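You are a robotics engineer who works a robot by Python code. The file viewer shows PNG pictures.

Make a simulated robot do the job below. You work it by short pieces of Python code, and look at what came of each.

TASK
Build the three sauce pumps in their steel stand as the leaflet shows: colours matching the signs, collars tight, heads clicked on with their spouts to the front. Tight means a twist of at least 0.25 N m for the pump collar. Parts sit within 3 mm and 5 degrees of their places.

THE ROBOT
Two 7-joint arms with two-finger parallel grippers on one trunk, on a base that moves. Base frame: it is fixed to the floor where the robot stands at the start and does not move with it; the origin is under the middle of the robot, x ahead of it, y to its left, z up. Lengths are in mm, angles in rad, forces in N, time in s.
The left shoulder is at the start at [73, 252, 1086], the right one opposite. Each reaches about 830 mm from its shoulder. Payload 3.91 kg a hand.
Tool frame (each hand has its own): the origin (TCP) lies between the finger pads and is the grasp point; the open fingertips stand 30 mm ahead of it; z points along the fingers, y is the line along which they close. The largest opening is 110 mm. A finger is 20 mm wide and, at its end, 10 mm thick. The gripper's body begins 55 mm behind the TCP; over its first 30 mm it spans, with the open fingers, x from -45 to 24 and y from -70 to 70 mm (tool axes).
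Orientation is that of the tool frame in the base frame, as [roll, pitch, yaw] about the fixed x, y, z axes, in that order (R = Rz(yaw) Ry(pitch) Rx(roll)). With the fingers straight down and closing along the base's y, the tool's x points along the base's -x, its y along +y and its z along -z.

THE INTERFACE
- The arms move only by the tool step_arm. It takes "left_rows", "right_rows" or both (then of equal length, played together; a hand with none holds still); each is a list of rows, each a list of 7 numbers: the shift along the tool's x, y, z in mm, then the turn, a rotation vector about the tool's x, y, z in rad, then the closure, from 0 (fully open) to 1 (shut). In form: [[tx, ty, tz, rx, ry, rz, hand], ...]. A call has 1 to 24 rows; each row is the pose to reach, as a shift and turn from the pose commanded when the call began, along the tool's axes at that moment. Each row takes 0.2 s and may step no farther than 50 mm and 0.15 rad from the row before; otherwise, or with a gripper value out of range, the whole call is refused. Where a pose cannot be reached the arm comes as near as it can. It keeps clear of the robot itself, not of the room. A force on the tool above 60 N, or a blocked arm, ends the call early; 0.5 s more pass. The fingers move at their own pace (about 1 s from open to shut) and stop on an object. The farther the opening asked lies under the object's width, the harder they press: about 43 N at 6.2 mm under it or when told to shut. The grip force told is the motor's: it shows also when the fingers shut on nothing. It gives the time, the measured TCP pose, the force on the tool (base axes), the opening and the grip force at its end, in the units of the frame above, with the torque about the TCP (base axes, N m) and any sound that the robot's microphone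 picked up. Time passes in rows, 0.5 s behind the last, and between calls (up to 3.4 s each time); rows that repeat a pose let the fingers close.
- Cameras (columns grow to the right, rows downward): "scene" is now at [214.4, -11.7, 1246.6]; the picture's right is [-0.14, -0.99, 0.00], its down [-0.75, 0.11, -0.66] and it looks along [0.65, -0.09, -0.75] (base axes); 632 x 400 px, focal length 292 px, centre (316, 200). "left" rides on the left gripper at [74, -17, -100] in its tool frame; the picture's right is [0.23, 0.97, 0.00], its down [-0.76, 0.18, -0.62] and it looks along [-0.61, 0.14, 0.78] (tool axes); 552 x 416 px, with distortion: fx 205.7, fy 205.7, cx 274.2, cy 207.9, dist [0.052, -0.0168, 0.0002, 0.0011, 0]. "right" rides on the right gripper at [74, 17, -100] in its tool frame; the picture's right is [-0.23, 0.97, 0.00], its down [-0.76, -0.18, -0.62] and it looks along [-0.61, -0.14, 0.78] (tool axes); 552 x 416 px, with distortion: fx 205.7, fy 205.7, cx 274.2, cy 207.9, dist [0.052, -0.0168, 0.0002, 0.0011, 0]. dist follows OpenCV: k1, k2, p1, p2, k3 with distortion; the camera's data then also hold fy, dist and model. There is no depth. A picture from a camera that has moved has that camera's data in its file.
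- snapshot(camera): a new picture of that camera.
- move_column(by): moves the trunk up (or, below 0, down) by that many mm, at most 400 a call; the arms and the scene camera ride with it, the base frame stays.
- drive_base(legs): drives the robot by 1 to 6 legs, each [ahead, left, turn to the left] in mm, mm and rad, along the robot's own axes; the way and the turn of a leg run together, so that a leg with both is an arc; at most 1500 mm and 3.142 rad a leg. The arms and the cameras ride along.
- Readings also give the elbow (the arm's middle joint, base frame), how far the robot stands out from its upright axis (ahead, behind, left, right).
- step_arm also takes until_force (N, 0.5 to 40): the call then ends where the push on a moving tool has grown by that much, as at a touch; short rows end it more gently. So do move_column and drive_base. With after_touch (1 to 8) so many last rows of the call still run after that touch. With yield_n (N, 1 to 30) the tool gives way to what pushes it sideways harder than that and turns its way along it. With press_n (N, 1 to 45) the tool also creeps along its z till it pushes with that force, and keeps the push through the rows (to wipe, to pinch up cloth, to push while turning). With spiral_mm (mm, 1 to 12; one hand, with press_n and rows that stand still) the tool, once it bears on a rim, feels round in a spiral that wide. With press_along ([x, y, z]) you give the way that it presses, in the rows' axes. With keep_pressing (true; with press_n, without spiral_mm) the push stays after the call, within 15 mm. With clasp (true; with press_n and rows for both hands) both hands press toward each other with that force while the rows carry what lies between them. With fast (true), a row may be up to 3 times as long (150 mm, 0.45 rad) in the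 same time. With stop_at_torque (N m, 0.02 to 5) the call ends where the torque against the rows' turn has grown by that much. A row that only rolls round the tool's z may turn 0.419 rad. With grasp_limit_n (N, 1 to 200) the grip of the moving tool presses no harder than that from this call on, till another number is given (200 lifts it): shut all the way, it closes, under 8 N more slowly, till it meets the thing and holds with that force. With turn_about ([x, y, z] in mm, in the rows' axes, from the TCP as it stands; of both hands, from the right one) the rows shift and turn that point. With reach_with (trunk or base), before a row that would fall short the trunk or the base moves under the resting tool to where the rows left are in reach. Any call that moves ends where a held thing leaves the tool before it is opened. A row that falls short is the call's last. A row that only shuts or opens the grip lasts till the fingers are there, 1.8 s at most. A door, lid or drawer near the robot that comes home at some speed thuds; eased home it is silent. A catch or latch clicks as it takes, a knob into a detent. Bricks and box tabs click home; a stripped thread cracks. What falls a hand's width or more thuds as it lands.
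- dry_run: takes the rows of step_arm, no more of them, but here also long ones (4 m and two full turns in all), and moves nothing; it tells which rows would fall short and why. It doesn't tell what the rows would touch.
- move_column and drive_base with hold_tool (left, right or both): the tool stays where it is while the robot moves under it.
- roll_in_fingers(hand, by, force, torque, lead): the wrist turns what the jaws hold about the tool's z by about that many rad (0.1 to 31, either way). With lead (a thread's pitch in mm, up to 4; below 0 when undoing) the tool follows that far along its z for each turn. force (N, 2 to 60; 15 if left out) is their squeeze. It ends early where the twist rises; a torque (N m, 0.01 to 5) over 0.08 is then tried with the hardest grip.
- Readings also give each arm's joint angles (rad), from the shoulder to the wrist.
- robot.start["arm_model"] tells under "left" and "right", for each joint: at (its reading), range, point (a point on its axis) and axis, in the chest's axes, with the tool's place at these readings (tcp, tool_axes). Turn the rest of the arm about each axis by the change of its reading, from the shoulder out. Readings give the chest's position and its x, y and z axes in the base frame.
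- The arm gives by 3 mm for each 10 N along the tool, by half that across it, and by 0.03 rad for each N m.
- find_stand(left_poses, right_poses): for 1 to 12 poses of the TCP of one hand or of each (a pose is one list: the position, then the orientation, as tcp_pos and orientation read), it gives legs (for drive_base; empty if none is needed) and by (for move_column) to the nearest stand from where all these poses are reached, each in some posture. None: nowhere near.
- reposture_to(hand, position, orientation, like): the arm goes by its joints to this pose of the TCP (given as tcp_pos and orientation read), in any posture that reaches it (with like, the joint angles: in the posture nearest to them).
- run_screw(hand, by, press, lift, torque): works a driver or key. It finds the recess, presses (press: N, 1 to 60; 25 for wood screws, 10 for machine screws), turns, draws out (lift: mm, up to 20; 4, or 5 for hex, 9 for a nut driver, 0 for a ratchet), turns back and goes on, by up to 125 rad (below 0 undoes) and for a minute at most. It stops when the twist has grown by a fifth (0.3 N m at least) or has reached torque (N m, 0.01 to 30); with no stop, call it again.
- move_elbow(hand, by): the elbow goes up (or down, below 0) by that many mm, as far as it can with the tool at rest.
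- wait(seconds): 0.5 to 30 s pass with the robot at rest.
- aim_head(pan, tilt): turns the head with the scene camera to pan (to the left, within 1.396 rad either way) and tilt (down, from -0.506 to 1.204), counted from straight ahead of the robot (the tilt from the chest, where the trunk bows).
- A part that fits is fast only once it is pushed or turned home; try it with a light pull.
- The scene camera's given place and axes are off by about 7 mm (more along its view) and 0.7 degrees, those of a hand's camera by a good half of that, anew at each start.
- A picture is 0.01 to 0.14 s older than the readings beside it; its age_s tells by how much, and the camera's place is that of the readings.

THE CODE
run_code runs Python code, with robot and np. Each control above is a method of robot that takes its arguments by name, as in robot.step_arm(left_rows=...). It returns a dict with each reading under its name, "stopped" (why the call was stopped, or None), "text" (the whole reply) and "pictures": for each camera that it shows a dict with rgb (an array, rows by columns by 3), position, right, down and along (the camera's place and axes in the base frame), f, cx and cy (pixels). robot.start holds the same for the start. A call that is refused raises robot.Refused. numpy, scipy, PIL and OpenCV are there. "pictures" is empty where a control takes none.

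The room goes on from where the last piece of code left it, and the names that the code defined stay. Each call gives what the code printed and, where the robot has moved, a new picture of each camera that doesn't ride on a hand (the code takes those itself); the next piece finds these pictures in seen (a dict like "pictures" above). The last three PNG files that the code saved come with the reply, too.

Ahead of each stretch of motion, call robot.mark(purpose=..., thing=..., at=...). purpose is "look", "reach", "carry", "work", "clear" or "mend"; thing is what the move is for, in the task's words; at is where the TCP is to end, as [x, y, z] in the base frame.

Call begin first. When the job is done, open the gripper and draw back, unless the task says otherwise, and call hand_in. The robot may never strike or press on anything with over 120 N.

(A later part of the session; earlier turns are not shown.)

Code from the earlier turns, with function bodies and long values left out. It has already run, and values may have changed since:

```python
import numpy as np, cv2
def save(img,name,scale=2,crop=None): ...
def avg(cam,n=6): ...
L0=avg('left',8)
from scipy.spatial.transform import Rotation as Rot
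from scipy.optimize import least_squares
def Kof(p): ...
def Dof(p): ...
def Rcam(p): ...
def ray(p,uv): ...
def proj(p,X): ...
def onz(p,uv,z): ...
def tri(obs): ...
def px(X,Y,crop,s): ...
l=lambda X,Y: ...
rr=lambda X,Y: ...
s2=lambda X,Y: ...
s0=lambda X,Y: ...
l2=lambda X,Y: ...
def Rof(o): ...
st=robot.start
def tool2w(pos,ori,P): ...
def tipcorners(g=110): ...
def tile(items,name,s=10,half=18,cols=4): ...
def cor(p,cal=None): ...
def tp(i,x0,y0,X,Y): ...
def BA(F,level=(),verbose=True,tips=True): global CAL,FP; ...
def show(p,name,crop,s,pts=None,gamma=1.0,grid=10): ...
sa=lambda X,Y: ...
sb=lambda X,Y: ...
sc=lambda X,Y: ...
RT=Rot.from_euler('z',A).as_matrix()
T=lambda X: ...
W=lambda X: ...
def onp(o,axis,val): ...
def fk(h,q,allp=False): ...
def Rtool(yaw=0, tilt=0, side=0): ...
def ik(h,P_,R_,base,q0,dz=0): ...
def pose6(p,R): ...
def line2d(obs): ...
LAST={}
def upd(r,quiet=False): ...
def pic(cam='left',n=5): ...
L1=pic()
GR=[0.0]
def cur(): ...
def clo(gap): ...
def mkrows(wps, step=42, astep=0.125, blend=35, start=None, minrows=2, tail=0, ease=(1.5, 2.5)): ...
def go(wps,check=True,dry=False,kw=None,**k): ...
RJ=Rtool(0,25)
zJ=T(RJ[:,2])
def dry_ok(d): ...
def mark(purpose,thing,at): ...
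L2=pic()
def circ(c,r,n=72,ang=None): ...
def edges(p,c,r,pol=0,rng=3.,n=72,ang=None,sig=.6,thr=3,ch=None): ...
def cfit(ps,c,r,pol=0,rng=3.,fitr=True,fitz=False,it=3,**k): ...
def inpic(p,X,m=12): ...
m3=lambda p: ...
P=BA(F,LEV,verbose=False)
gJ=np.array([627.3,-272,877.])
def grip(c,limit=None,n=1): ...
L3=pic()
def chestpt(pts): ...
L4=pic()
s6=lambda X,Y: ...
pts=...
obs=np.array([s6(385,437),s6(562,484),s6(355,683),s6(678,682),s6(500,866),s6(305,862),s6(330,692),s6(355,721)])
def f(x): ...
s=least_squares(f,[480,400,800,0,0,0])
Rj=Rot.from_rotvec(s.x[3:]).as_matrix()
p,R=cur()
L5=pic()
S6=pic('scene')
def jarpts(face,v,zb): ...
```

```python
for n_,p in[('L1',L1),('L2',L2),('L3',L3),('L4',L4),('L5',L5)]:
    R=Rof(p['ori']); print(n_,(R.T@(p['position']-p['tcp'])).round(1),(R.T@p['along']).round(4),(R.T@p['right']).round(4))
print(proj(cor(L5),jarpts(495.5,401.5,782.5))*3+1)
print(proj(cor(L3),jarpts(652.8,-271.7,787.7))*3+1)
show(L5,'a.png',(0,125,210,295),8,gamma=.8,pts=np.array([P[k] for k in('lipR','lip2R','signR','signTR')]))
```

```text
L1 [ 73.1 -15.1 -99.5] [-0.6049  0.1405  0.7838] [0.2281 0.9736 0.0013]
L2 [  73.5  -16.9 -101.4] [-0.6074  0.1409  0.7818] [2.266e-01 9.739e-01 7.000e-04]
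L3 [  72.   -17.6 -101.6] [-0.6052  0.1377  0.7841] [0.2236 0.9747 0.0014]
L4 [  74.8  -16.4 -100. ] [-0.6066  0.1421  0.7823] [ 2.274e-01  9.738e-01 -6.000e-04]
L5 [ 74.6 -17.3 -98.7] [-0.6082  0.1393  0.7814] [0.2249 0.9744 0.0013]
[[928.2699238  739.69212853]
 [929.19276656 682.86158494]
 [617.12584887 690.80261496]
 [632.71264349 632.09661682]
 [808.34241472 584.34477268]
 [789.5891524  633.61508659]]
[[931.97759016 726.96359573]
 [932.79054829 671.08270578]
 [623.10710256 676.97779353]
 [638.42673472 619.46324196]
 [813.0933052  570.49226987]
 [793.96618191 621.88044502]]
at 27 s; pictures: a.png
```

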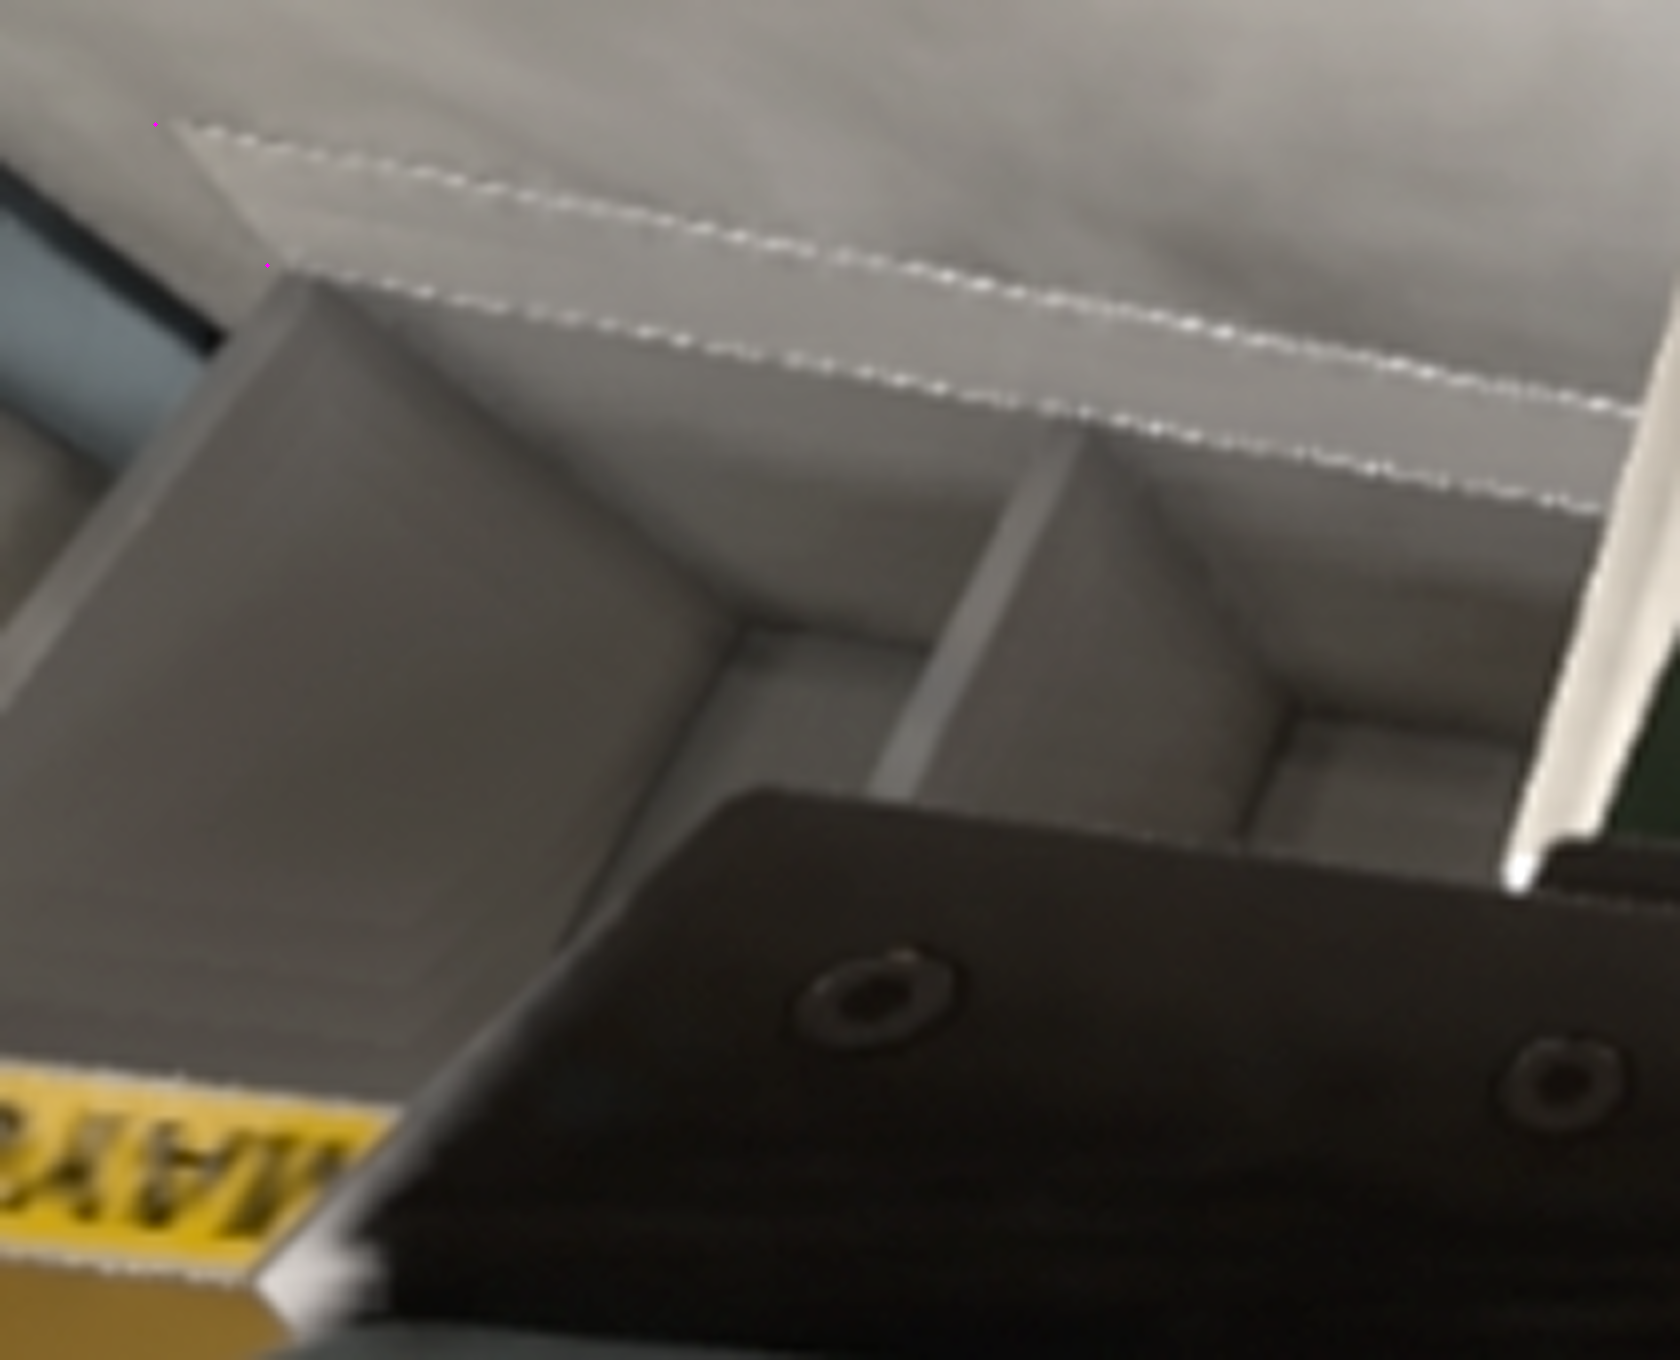

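```python
L0['tcp']=np.array(st['left_tcp_pos']); L0['ori']=np.array(st['left_orientation'])
MS=[L0,L1,L2,L3,L4,L5]
def mount():
    Rm=Rot.from_matrix([Rof(p['ori']).T@Rcam(p) for p in MS]).mean().as_matrix()
    return Rm,np.mean([Rof(p['ori']).T@(p['position']-p['tcp']) for p in MS],0)
Rm,tm=mount(); print(Rm.round(4),tm.round(2))
def camtcp(p,t=np.array([74,-17,-100.])):
    R=Rcam(p)@Rm.T; return p['position']-R@t,R
def rpy(R): return Rot.from_matrix(RT.T@R@np.diag([-1.,1,-1])).as_euler('xyz',degrees=True).round(2)
for p in MS:
    a,R=camtcp(p); print(T(p['tcp']).round(1),T(a).round(1),rpy(Rof(p['ori'])),rpy(R))
print('commanded L1->L2',(gJ-[0,0,1]-zJ*65-T(L1['tcp'])).round(1),'read',T(L2['tcp']-L1['tcp']).round(1),'cam',T(camtcp(L2)[0]-camtcp(L1)[0]).round(1))
print('commanded L2->L3',(gJ-T(L2['tcp'])).round(1),'read',T(L3['tcp']-L2['tcp']).round(1),'cam',T(camtcp(L3)[0]-camtcp(L2)[0]).round(1))
print('commanded L3->L4 [0,0,80] read',T(L4['tcp']-L3['tcp']).round(1),'cam',T(camtcp(L4)[0]-camtcp(L3)[0]).round(1))
```

```text
[[ 2.261e-01 -7.622e-01 -6.066e-01]
 [ 9.741e-01  1.774e-01  1.401e-01]
 [ 8.000e-04 -6.226e-01  7.826e-01]] [  73.99  -16.75 -100.14]
[ 477.7   48.2 1088.7] [ 475.9   47.9 1088.5] [0.02 0.   3.2 ] [ 0.04 -0.05  3.18]
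[ 542.  -231.2 1089.4] [ 543.  -229.4 1088.7] [  0.03  -0.06 -11.25] [ -0.02   0.05 -11.14]
[ 600.2 -271.2  934. ] [ 600.1 -271.   935.6] [ -0.21 -24.92   0.04] [ -0.2  -24.99   0.08]
[ 627.1 -270.6  876.7] [ 628.1 -271.5  878.7] [ -0.15 -24.92   0.04] [ -0.15 -24.79  -0.12]
[ 628.5 -272.5  955.8] [ 627.8 -271.7  955.5] [  0.09 -24.81  -0.19] [  0.14 -24.82  -0.11]
[470.  402.7 871.6] [470.2 402.3 870.4] [ -0.03 -24.92   0.04] [-1.000e-02 -2.503e+01 -4.000e-02]
commanded L1->L2 [  57.9  -40.8 -154.5] read [  58.2  -40.  -155.4] cam [  57.1  -41.6 -153.2]
commanded L2->L3 [ 27.1  -0.8 -57. ] read [ 26.9   0.5 -57.3] cam [ 28.   -0.5 -56.9]
commanded L3->L4 [0,0,80] read [ 1.4 -1.9 79.1] cam [-0.4 -0.2 76.8]
at 27 s; pictures: none, as the robot has not moved
```

```python
def fuse(p):
    a,R=camtcp(p); Rr=Rof(p['ori']); Rf=Rot.from_matrix([R,Rr]).mean().as_matrix(); pf=(a+p['tcp'])/2
    q=dict(p); q['position']=pf+Rf@np.array([74,-17,-100.]); q['right'],q['down'],q['along']=(Rf@Rm).T; q['tcp']=pf; q['R']=Rf; return q
L5f=fuse(L5); print(T(L5f['tcp']))
a=lambda X,Y:(L5f,px(X,Y,(0,125),8))
for uf in(624.6,):
    print('right wall outer',onp(a(280,268),0,uf),onp(a(0,640),0,uf),'inner',onp(a(315,280),0,uf),onp(a(0,715),0,uf))
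    print('divider',onp(a(1050,425),0,uf),onp(a(870,785),0,uf),onp(a(1088,428),0,uf),onp(a(912,795),0,uf))
    print('sign bottom',onp(a(20,1060),0,uf),onp(a(380,1104),0,uf),'top',onp(a(20,1255),0,uf),onp(a(240,1284),0,uf))
    print('floor edge',onp(a(400,290),0,uf),onp(a(1120,420),0,uf),onp(a(1580,508),0,uf))
print('back corners',onp(a(745,620),2,788),onp(a(1293,708),2,788))
print('lip',onp(a(170,121),2,782),onp(a(1620,410),2,782))
b=m3(L5f); print('table corner',onp(b(1250,268),2,782))
print('jar bottom',onp(b(700,355),2,782),onp(b(940,412),2,782),'sides',onp(b(567,700),0,498),onp(b(640,445),0,498),onp(b(969,560),0,498),onp(b(968,430),0,498))
print('handle',onp(b(812,380),0,471),onp(b(866,388),0,471),onp(b(790,560),0,471),onp(b(850,570),0,471))
print('rim',onp(b(720,729),0,495),onp(b(880,752),0,495))
```

```text
[470.11059838 402.46827643 870.99994782]
right wall outer [624.6 130.6 789.2] [624.6 131.3 853.2] inner [624.6 135.7 790.1] [624.6 137.2 863.3]
divider [624.6 238.1 791.7] [624.6 238.4 855.4] [624.6 243.5 791. ] [624.6 244.1 856. ]
sign bottom [624.6 164.1 905.6] [624.6 203.5 905.7] top [624.6 176.6 927.3] [624.6 200.1 927.7]
floor edge [624.6 146.4 789.2] [624.6 247.3 788.4] [624.6 320.2 788.8]
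back corners [744.6 132.5 788. ] [744.9 242.6 788. ]
lip [601.1 129.4 782. ] [601.8 327.5 782. ]
table corner [436.9 491.5 782. ]
jar bottom [497.9 364.7 782. ] [497.6 439.6 782. ] sides [498.  356.4 891.7] [498.  355.6 819.5] [498.  449.  834.7] [498.  449.  786.4]
handle [471.  396.5 811. ] [471.  410.  809.4] [471.  397.3 863.1] [471.  410.2 862.7]
rim [495.  389.4 893.9] [495.  425.6 893.6]
at 27 s; pictures: none, as the robot has not moved
```

```python
def here(n=1):
    p=fuse(pic('left',n)); return p['tcp'],p['R']
mark('carry','red jar',[620,402.3,881])
grip(1.0)
s0_=(L5f['tcp'],L5f['R'])
go([([473,402.3,881],RJ,None,4),([540,402.3,881],RJ)],start=s0_,step=12,kw=dict(until_force=6),ease=(1,1))
L6=fuse(pic()); S6=pic('scene')
print(T(L6['tcp']).round(1),rpy(L6['R']))
show(L6,'a.png',(0,0,552,300),3,pts=np.array(list(P.values())),gamma=.7)
show(S6,'b.png',(40,120,290,300),6,gamma=.8)
```

```text
t 27.3 T [470.2 402.5 871.6] rpy [  0.  -24.9  -0.1] F [ 0.  -0.2  0. ] M [0.01, 0.02, 0.0] gap 13.3 grip 42.9 q [ 1.62  2.01 -1.76  1.95  1.42 -0.6   0.2 ] stopped None
   > left joints allow a turn about the tool's z of: [3.142, -2.793]
t 30.7 T [539.3 400.9 881.7] rpy [  0.1 -24.9  -0.1] F [-0.5  0.4 -1.1] M [0.0, 0.09, 0.01] gap 13.3 grip 42.9 q [ 1.61  1.84 -1.66  1.8   1.47 -0.69  0.21] stopped None
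   > left joints allow a turn about the tool's z of: [3.142, -2.793]
[539.8 401.  881.8] [  0.13 -24.91  -0.05]
at 31 s; pictures: scene, a.png, b.png
```

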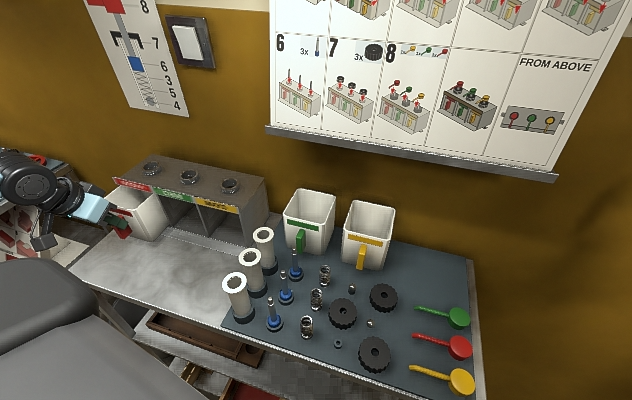

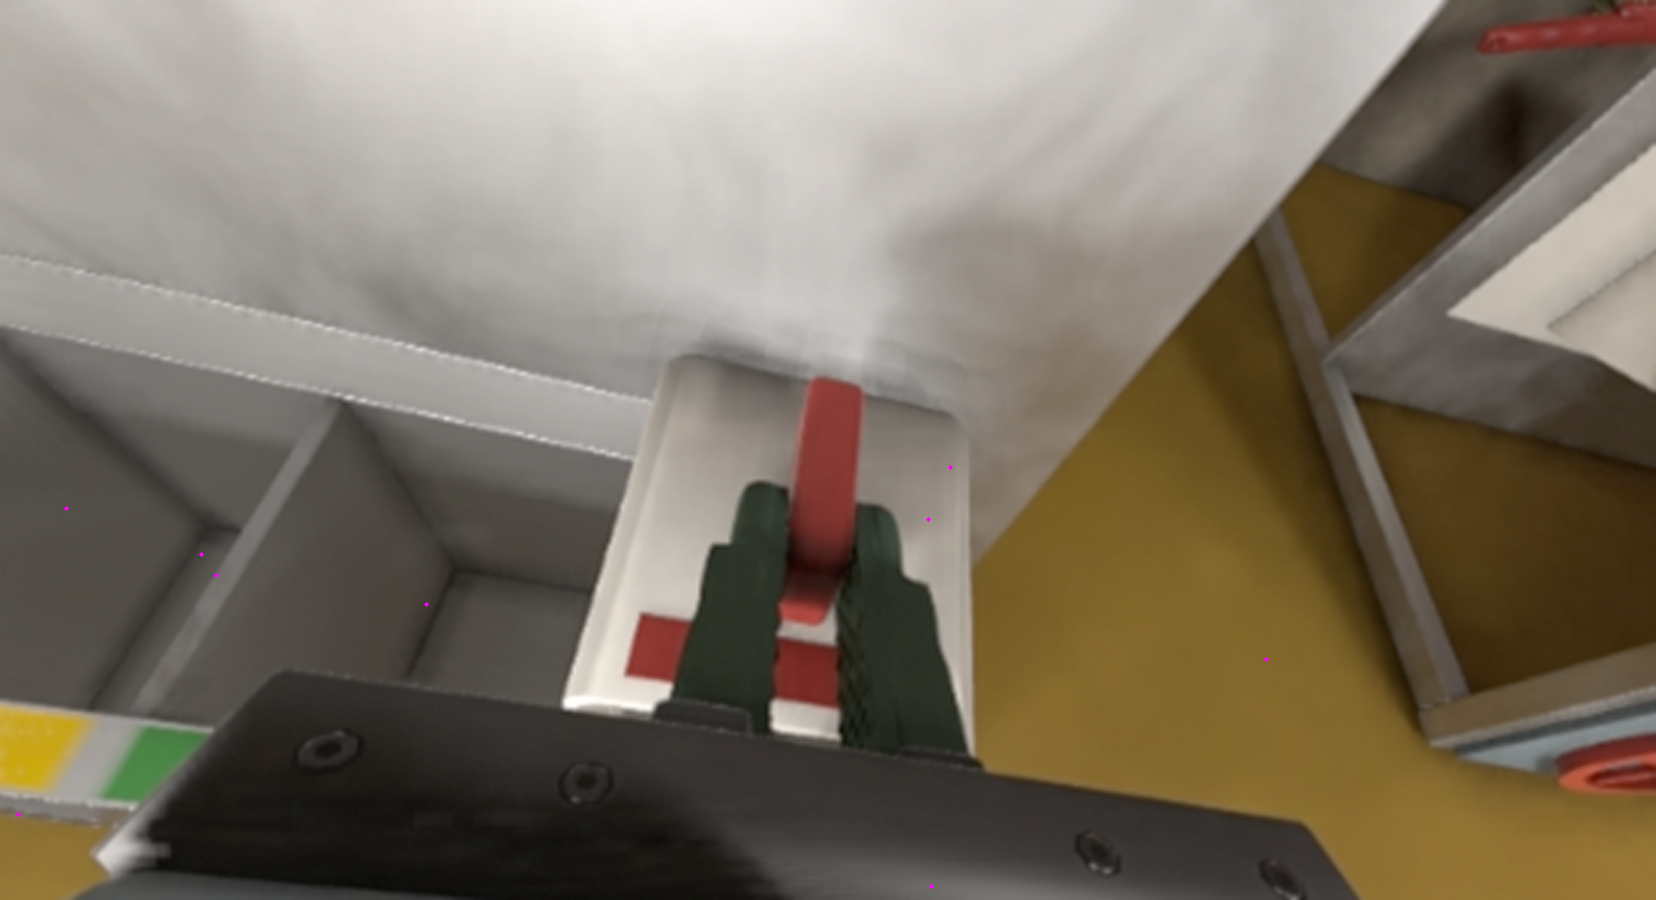

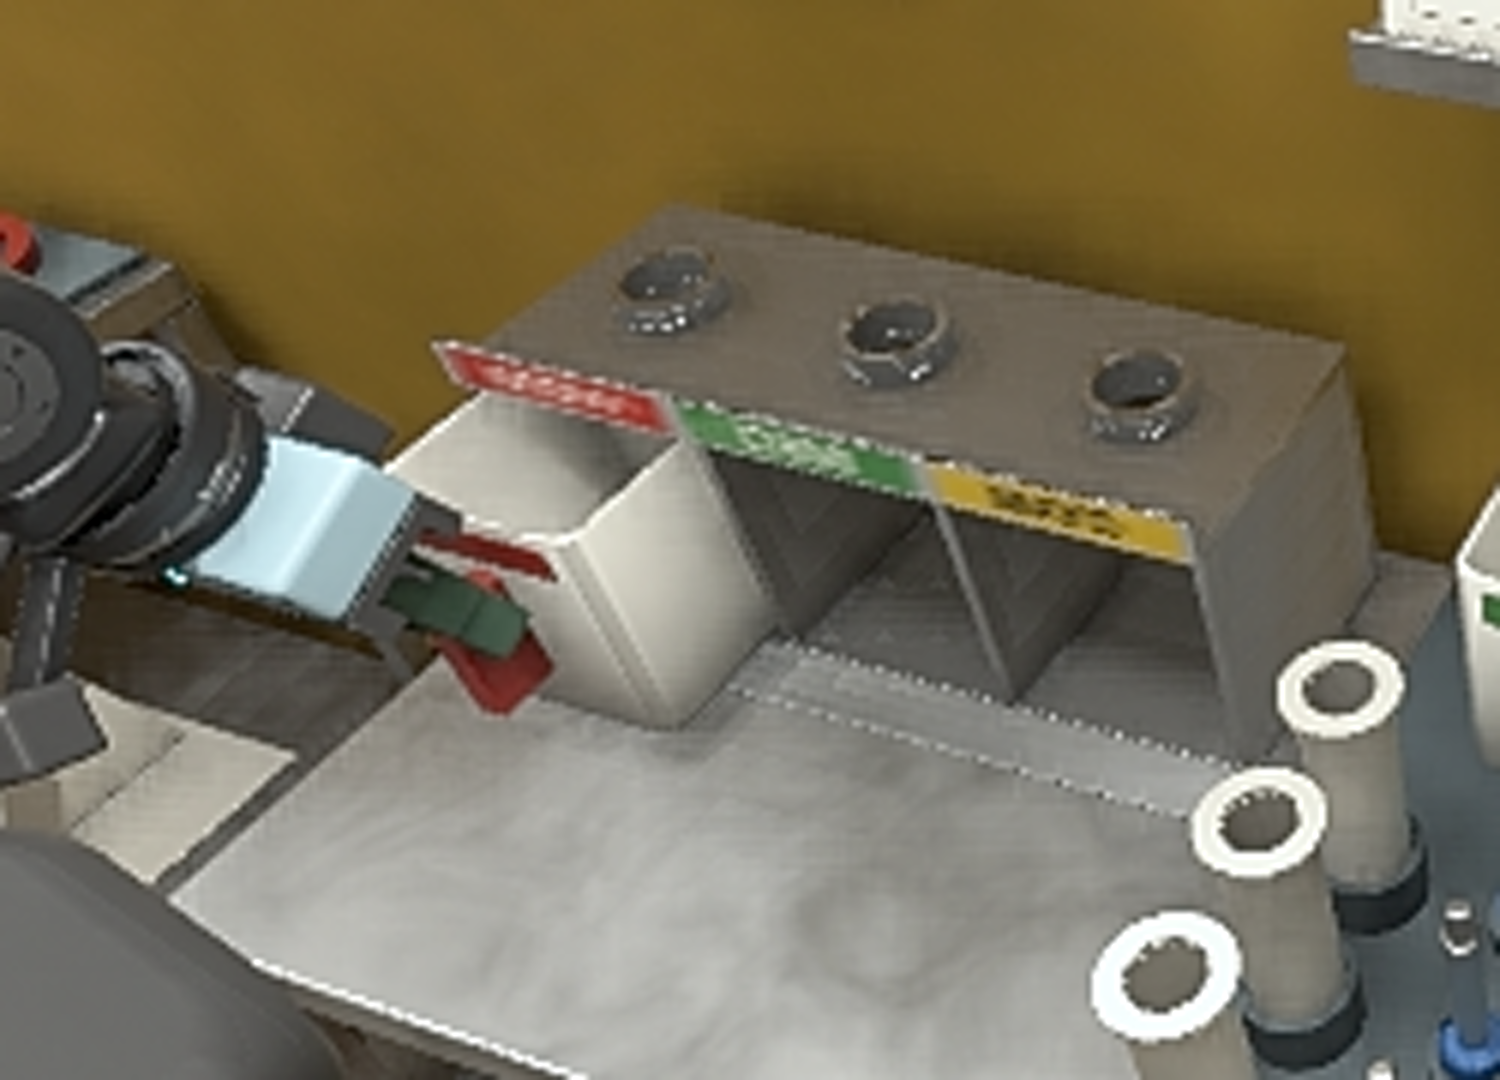

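```python
b=m3(L6); print('divider',onp(b(335,403),0,624.6),onp(b(135,708),0,624.6),onp(b(352,405),0,624.6),onp(b(160,712),0,624.6),'back',onp(b(455,570),2,788.7))
mark('carry','red jar',[622,401.5,880])
go([([627,401.5,880.3],RJ)],start=(L6['tcp'],L6['R']),step=12,kw=dict(until_force=5),ease=(1,1))
L7=fuse(pic()); S6=pic('scene')
print(T(L7['tcp']).round(1),rpy(L7['R']))
show(L7,'a.png',(0,0,552,300),3,pts=np.array(list(P.values())),gamma=.7)
show(S6,'b.png',(40,120,290,300),6,gamma=.8)
```

```text
divider [624.6 241.7 793.6] [624.6 239.5 903.8] [624.6 246.6 792.9] [624.6 245.3 904. ] back [745.4 241.9 788.7]
t 34.8 T [616.  401.4 882.2] rpy [  0.1 -24.9  -0.1] F [-1.2 -1.2 -0.8] M [0.01, 0.16, -0.03] gap 13.3 grip 43.7 q [ 1.62  1.63 -1.58  1.55  1.53 -0.77  0.15] stopped stopped in row 9 (left hand): the force on the tool changed by as much as was asked; the commanded pose now lies on the row's line, as far along as the tool got
   > left joints allow a turn about the tool's z of: [3.142, -2.793]
   > stopped in row 9 (left hand): the force on the tool changed by as much as was asked; the commanded pose now lies on the row's line, as far along as the tool got
[616.9 401.1 881.4] [  0.12 -24.9   -0.05]
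at 35 s; pictures: scene, a.png, b.png
```

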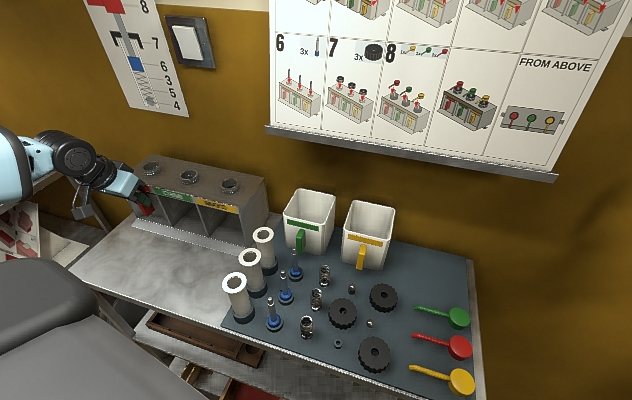

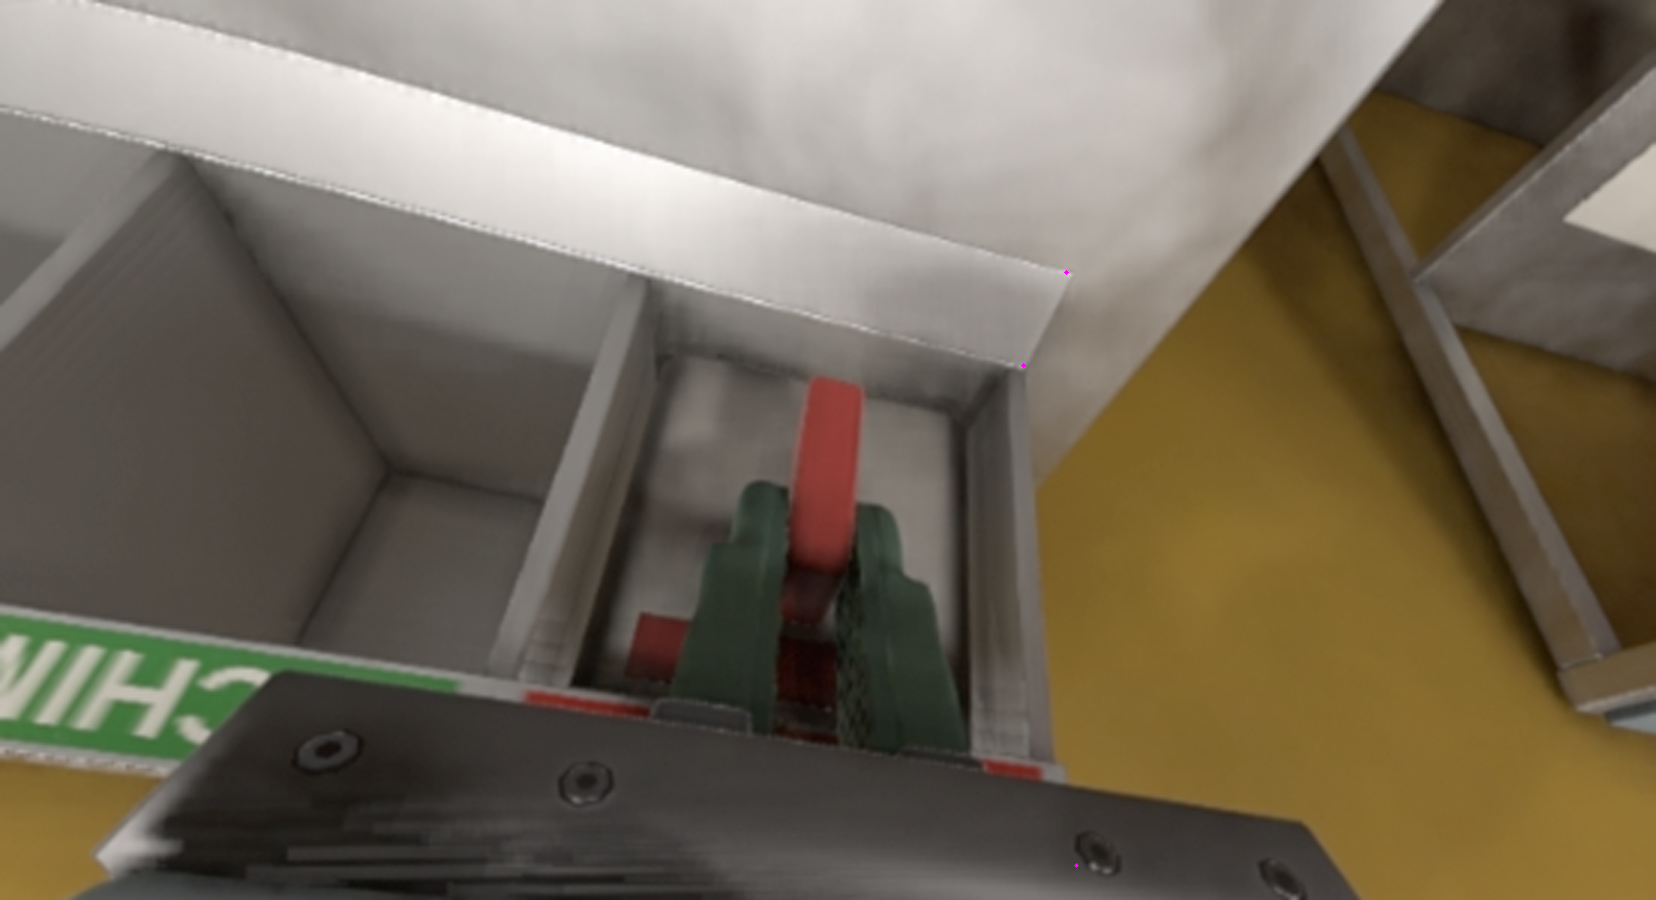

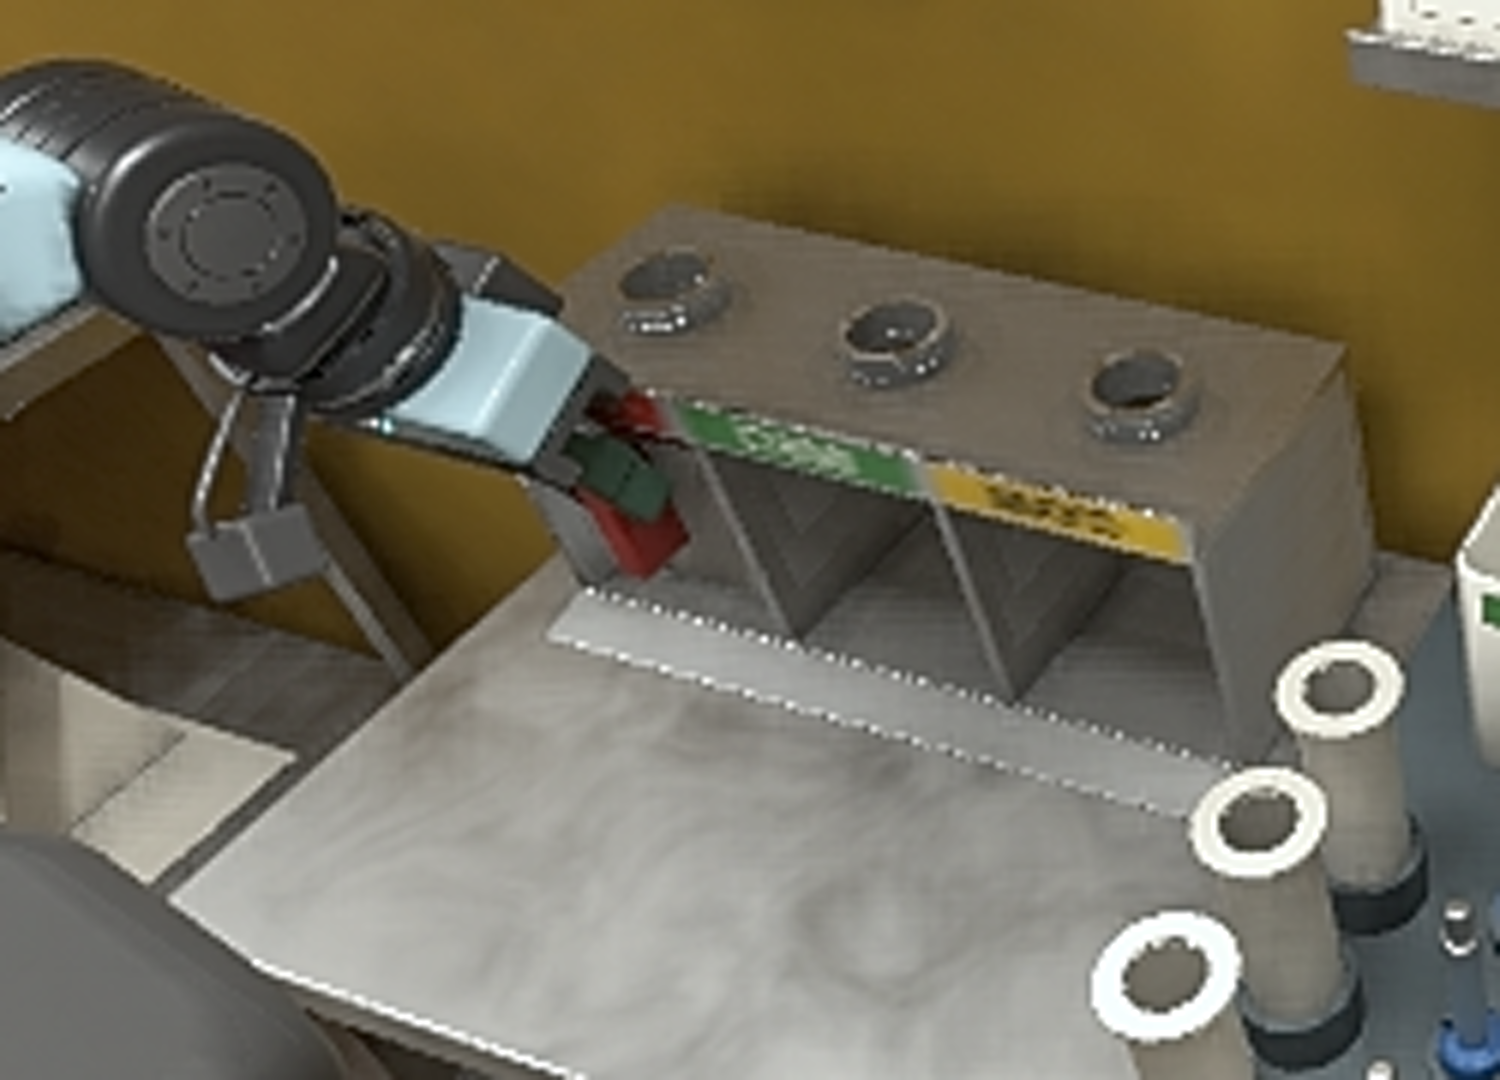

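```python
L2f,L4f,L1f=fuse(L2),fuse(L4),fuse(L1)
b=m3(L4f); print('L4 yellow rim front',onp(b(1250,560),0,652.3),'back',onp(b(1070,674),2,900.2),'right',onp(b(1035,600),2,900.2),'left',onp(b(1270,643),2,900.2))
b=m3(L2f); print('L2 red back',onp(b(770,691),2,900.2),'yellow back',onp(b(1090,744),2,900.2),'green back',onp(b(1290,778),2,900.2))
b=m3(L1f); print('L1 red front',onp(b(740,553),2,900.2),'back',onp(b(740,686),2,900.2),'sides',onp(b(660,620),2,900.2),onp(b(823,620),2,900.2))
b=m3(L7)
print('dividers',[onp(b(*q),0,624.6) for q in[(162,152),(0,305),(190,160),(0,350),(628,272),(487,675),(648,278),(515,682),(1008,370),(1031,755),(1026,370),(1054,760)]])
print('back corner',onp(b(390,470),2,788.7),onp(b(540,498),2,788.7),onp(b(390,470),1,243.5))
print('floor edge',onp(b(400,205),0,624.6),onp(b(860,328),0,624.6),'sign bottom',onp(b(100,620),0,624.6),onp(b(600,698),0,624.6))
print('label corners',onp(b(640,613),0,642),onp(b(626,672),0,642))
```

```text
L4 yellow rim front [ 652.3 -138.2  902.4] back [ 752.4 -135.4  900.2] right [ 698.7 -181.3  900.2] left [697.7 -88.  900.2]
L2 red back [ 752.2 -264.3  900.2] yellow back [ 750.9 -110.4  900.2] green back [750.3  -5.9 900.2]
L1 red front [ 651.8 -269.8  900.2] back [ 753.6 -274.9  900.2] sides [ 700.3 -319.7  900.2] [ 697.1 -222.6  900.2]
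dividers [array([624.6, 239.1, 792.6]), array([624.6, 237.7, 846.6]), array([624.6, 245.1, 792.9]), array([624.6, 244. , 857.1]), array([624.6, 344.3, 791.6]), array([624.6, 345.3, 905.6]), array([624.6, 349.4, 791.9]), array([624.6, 350.2, 906.1]), array([624.6, 451.2, 792.1]), array([624.6, 451.4, 904.8]), array([624.6, 456.8, 790.3]), array([624.6, 456.5, 905. ])]
back corner [742.1 241.9 788.7] [740.6 299.3 788.7] [739.5 243.5 790.5]
floor edge [624.6 289.1 789.5] [624.6 407.1 789.9] sign bottom [624.6 286.7 906. ] [624.6 365.2 906.8]
label corners [642.  365.5 880. ] [642.  365.8 894.6]
at 35 s; pictures: none, as the robot has not moved
```

```python
def gof(wps,**k):
    return go(wps,start=here(),**k)
mark('carry','red jar',[617,401,879])
r=upd(robot.step_arm(left_rows=[list(L7['R'].T@W([0.6,0,-2.2]))+[0,0,0,1.0]]))
mark('clear','red jar',[590,401,940])
grip(clo(36))
gG=np.array([626.6,-1.8,877.])
mark('reach','green jar',gG)
gof([([590,401,936],RJ,None,20),([578,340,985],RJ,None,50),([578,40,985],RJ,None,50),(gG-zJ*62,RJ)],step=48)
L8=fuse(pic()); print(T(L8['tcp']).round(1),rpy(L8['R']),T(LAST['left_elbow']))
show(L8,'a.png',(0,0,552,300),3,pts=np.array(list(P.values())),gamma=.8)
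S6=pic('scene'); show(S6,'b.png',(40,120,290,300),6,gamma=.8)
```

```text
t 35.3 T [616.5 402.  878.2] rpy [  0.1 -25.   -0.1] F [-0.   0.3 -2. ] M [-0.04, 0.1, 0.03] gap 13.3 grip 43.1 q [ 1.61  1.63 -1.58  1.55  1.53 -0.76  0.15] stopped None
   > left joints allow a turn about the tool's z of: [3.142, -2.793]
t 36.1 T [616.9 401.9 878.2] rpy [ -0.3 -25.2   0. ] F [0.5 0.  0.2] M [0.01, 0.02, 0.0] gap 35.6 grip 0.1 q [ 1.61  1.62 -1.58  1.54  1.55 -0.75  0.14] stopped None
   > left joints allow a turn about the tool's z of: [3.142, -2.793]
t 39.2 T [602.   -2.6 932.3] rpy [  0.  -24.9  -0.2] F [0.6 1.  0.4] M [0.03, 0.0, -0.03] gap 35.6 grip 0.2 q [ 1.68  0.97 -1.42  2.13  0.95 -1.48  1.36] stopped None
   > left joints allow a turn about the tool's z of: [4.538, -1.745]
[602.   -2.5 932.5] [  0.12 -24.95  -0.14] [ 426.31136307  289.2927094  1107.4       ]
at 39 s; pictures: scene, a.png, b.png
```

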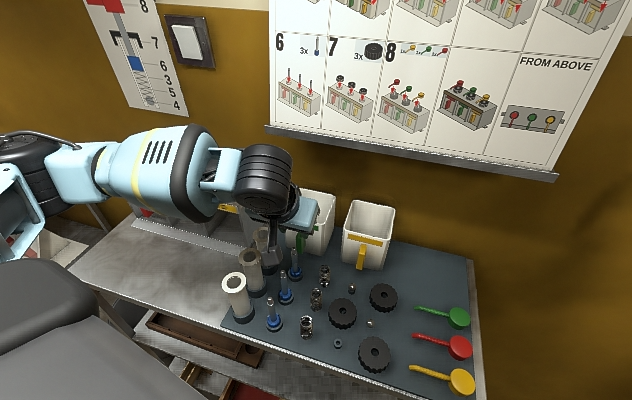

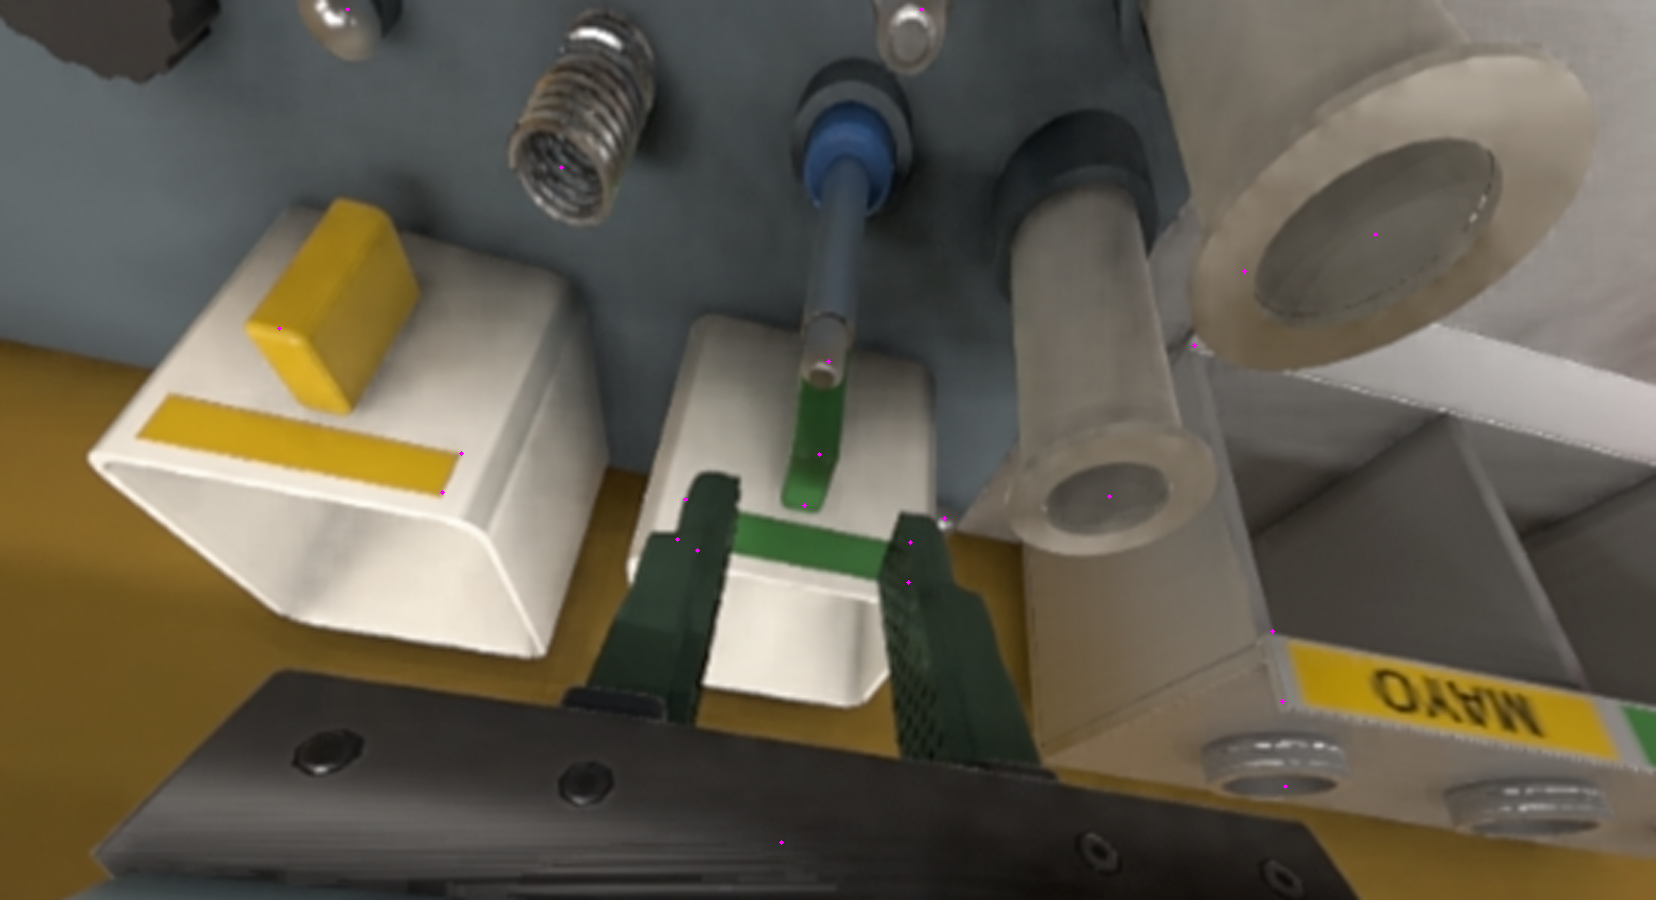

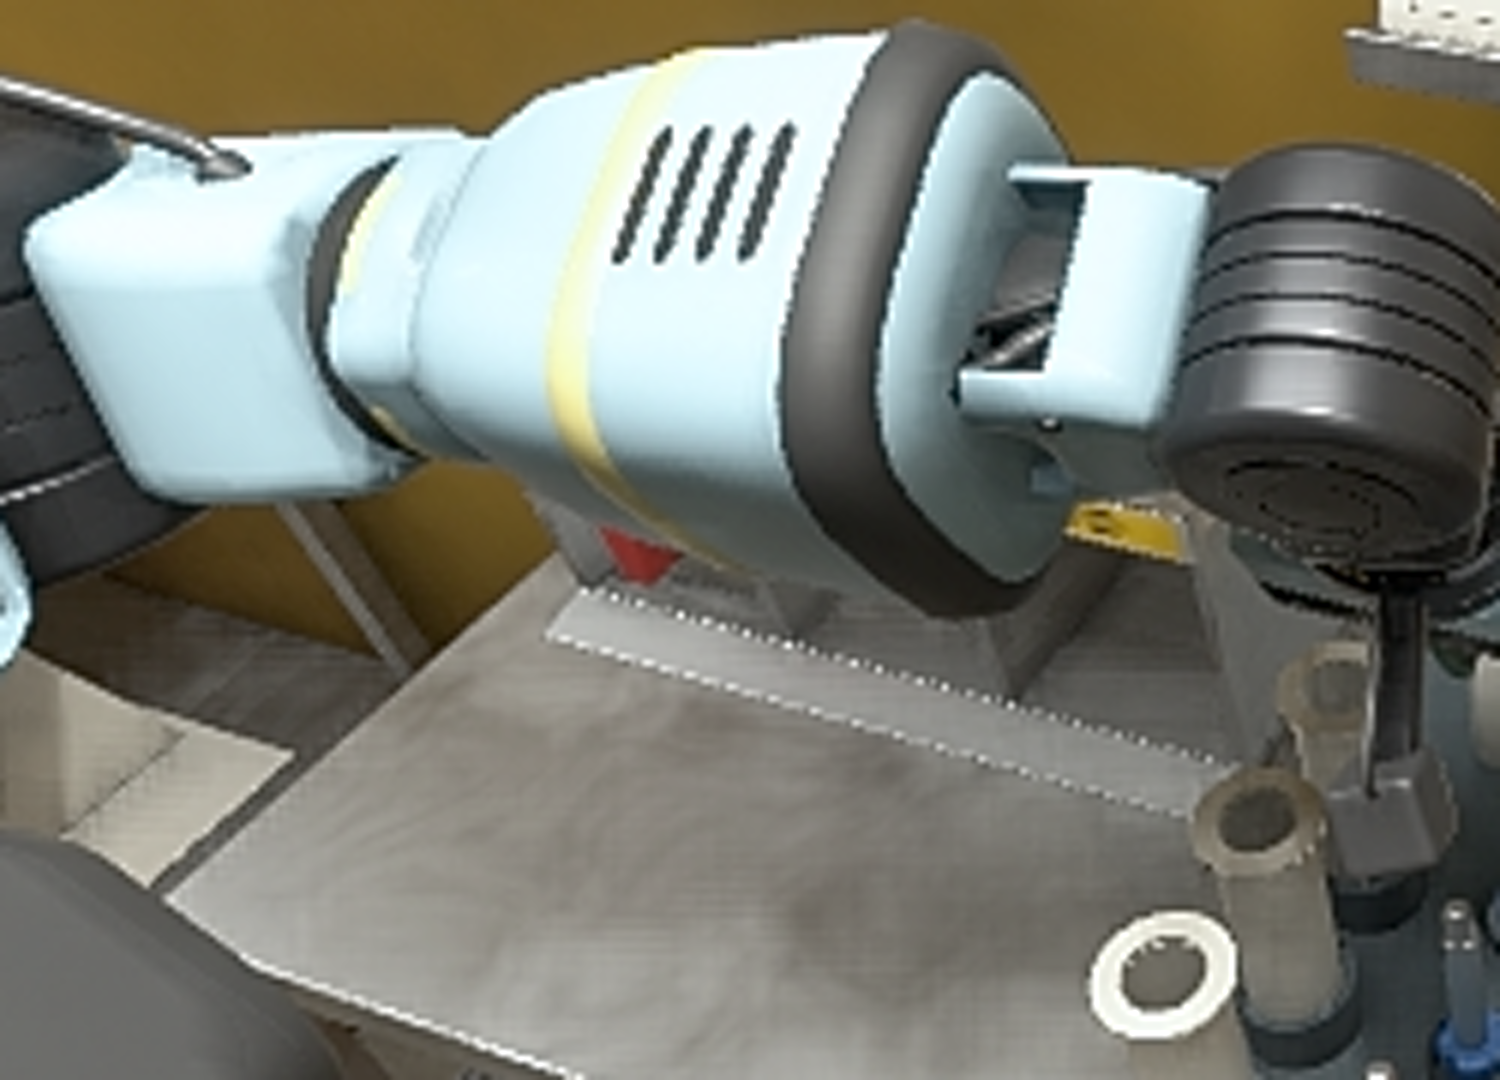

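```python
def box(u0,u1,v0,v1,z0,z1): return ('b',np.array([u0,v0,z0],float),np.array([u1,v1,z1],float))
def cyl(u,v,r,z0,z1): return ('c',np.array([u,v],float),r,z0,z1)
def sdf(o,X):
    if o[0]=='b': d=np.maximum(o[1]-X,X-o[2])
    else: d=np.stack([np.linalg.norm(X[:,:2]-o[1],axis=1)-o[2],np.maximum(o[3]-X[:,2],X[:,2]-o[4])],1)
    return np.linalg.norm(np.maximum(d,0),axis=1)+np.minimum(d.max(1),0)
NECK={'Y':np.array([683.,184.]),'G':np.array([683.,292.]),'R':np.array([683.,400.])}
OB={'table':box(436,762,-385,490,700,782),'stand':box(624,748,128,458,780,911),'sign':box(623,628,128,458,900,928),
'ledge':box(655,800,-377,64,1083,1105),'leaflet':box(662,800,-377,60,1105,1450),'wall':box(785,900,-900,900,0,2000),
'jarG':box(652,752,-51,47,787,901),'jarY':box(652,752,-186,-88,787,901),'hY':box(626,652,-144,-130,817,873)}
for k,c in NECK.items(): OB['neck'+k]=cyl(*c,21,900,930)
for i,u in enumerate((475,532,589),1):
    OB[f'barrel{i}']=cyl(u,58,21.5,787,903); OB[f'rod{i}']=cyl(u,-7,6,787,887); OB[f'spring{i}']=cyl(u,-72,11.5,787,847); OB[f'head{i}']=cyl(u,-340,20,787,809)
    c=T(P[f'collar{i}']); OB[f'collar{i}']=cyl(c[0],c[1],29,787,811)
def boxpts(lo,hi,d=8):
    g=[np.linspace(a,b,max(2,int((b-a)/d)+1)) for a,b in zip(lo,hi)]; X=np.stack(np.meshgrid(*g,indexing='ij'),-1).reshape(-1,3)
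    return X[((X==lo)|(X==hi)).any(1)]
def handpts(gap):
    g=gap/2
    return {'finger':np.r_[boxpts([-10,g,10],[10,g+11,30],5),boxpts([-10,-g-11,10],[10,-g,30],5),boxpts([-11,g,-55],[11,g+16,10],6),boxpts([-11,-g-16,-55],[11,-g,10],6)],
     'body':np.r_[boxpts([-45,-66,-85],[24,66,-55]),boxpts([-50,-66,-115],[30,66,-85]),boxpts([-48,-48,-235],[48,48,-115],12)],
     'cam':boxpts([58,-42,-135],[105,6,-82])}
def clear(rows,start,held=None,skip=(),show_below=25,gap=None):
    p0,R0_=start; rows=np.array([[0,0,0,0,0,0,GR[0]]]+list(rows)); best={}
    for i in range(len(rows)-1):
        for t in(.25,.5,.75,1):
            r=rows[i]*(1-t)+rows[i+1]*t; p=p0+R0_@r[:3]; R=R0_@Rot.from_rotvec(r[3:6]).as_matrix()
            H=handpts(110*(1-r[6]) if gap is None else gap)
            if held is not None: H['held']=held
            for hk,X in H.items():
                X=T(X@R.T+p)
                for k,o in OB.items():
                    if k in skip: continue
                    d=sdf(o,X).min()
                    if d<best.get((hk,k),(1e9,))[0]: best[(hk,k)]=(d,i+1)
    out=sorted((round(float(d),1),hk,k,i) for (hk,k),(d,i) in best.items() if d<show_below); return out
def move(wps,held=None,skip=(),minc=6,gap=None,kw=None,dry=False,start=None,**k):
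    s=here() if start is None else start
    rows=mkrows(wps,start=s,**k); c=clear(rows,s,held,skip,gap=gap); print('rows',len(rows),'clearances',c[:7])
    d=robot.dry_run(left_rows=rows[:24])
    if not dry_ok(d): print('DRY',d['text'])
    if dry: return rows
    if (c and c[0][0]<minc) or not dry_ok(d) or len(rows)>24: raise RuntimeError('path refused')
    r=robot.step_arm(left_rows=rows,**(kw or {})); GR[0]=rows[-1][6]; return upd(r)
def upd(r,quiet=False):
    if 'left_tcp_pos' in r: LAST.update({k:v for k,v in r.items() if k!='pictures'})
    if not quiet:
        print('t',LAST['time_s'],'T',T(LAST['left_tcp_pos']).round(1),'rpy',rpy(Rof(LAST['left_orientation'])).round(1),'F',T(LAST['left_force']).round(1),'M',LAST['left_ft_torque'],'gap',LAST['left_finger_gap'],'grip',LAST['left_grasp_force'],'q',np.round(LAST['left_joint angles'],2),'elbow',T(LAST['left_elbow']).round(0))
        known=('time_s','left_','right_','trunk','robot x','stands out','chest','head pan','left joints allow')
        for ln in r['text'].split('\n'):
            if not ln.startswith(known): print('   >',ln)
    return r
np.set_printoptions(suppress=True,linewidth=200)
gG=np.array([626.6,-1.8,877.5])
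move([(gG,RJ,clo(32))],skip=('jarG',),step=30)
grip(1.0)
L9=fuse(pic()); print(T(L9['tcp']).round(1),rpy(L9['R']))
show(L9,'a.png',(0,0,552,300),3,pts=np.array(list(P.values())),gamma=.8)
JAR=(W(boxpts([25,-49,-89.5],[125.5,49,23.5]))@RJ)
del OB['jarG']
wpsG=[([626,-2,905],RJ,None,10),([603,-2,1000],RJ,None,25),([560,20,1042],RJ,None,30),([492,230,1042],RJ,None,25),([488,293,990],RJ,None,30),([492,293,881],RJ)]
rows=move(wpsG,held=JAR,gap=13,dry=True,step=46,skip=('table',))
```

```text
rows 5 clearances [(8.8, 'finger', 'barrel3', 2), (14.2, 'body', 'barrel3', 5), (16.3, 'finger', 'rod3', 5)]
t 40.9 T [625.   -0.6 876.6] rpy [  0.2 -24.9  -0.2] F [1.1 0.2 0. ] M [0.03, 0.01, 0.01] gap 32.5 grip 0.1 q [ 1.59  0.93 -1.45  1.99  0.85 -1.37  1.32] elbow [ 425.  279. 1087.]
t 41.5 T [624.9  -0.8 876.7] rpy [  0.  -24.9  -0.2] F [-0.3  0.2 -0.3] M [-0.02, -0.05, -0.04] gap 13.5 grip 42.5 q [ 1.59  0.93 -1.45  2.    0.85 -1.37  1.32] elbow [ 431.  280. 1084.]
[625.9  -1.3 877. ] [  0.11 -24.87  -0.17]
rows 15 clearances [(5.5, 'held', 'sign', 15), (6.5, 'held', 'stand', 15), (13.3, 'held', 'barrel3', 4), (14.7, 'finger', 'rod3', 1), (17.5, 'held', 'ledge', 6), (17.6, 'body', 'barrel3', 1), (18.1, 'finger', 'barrel3', 1)]
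at 42 s; pictures: scene, a.png
```

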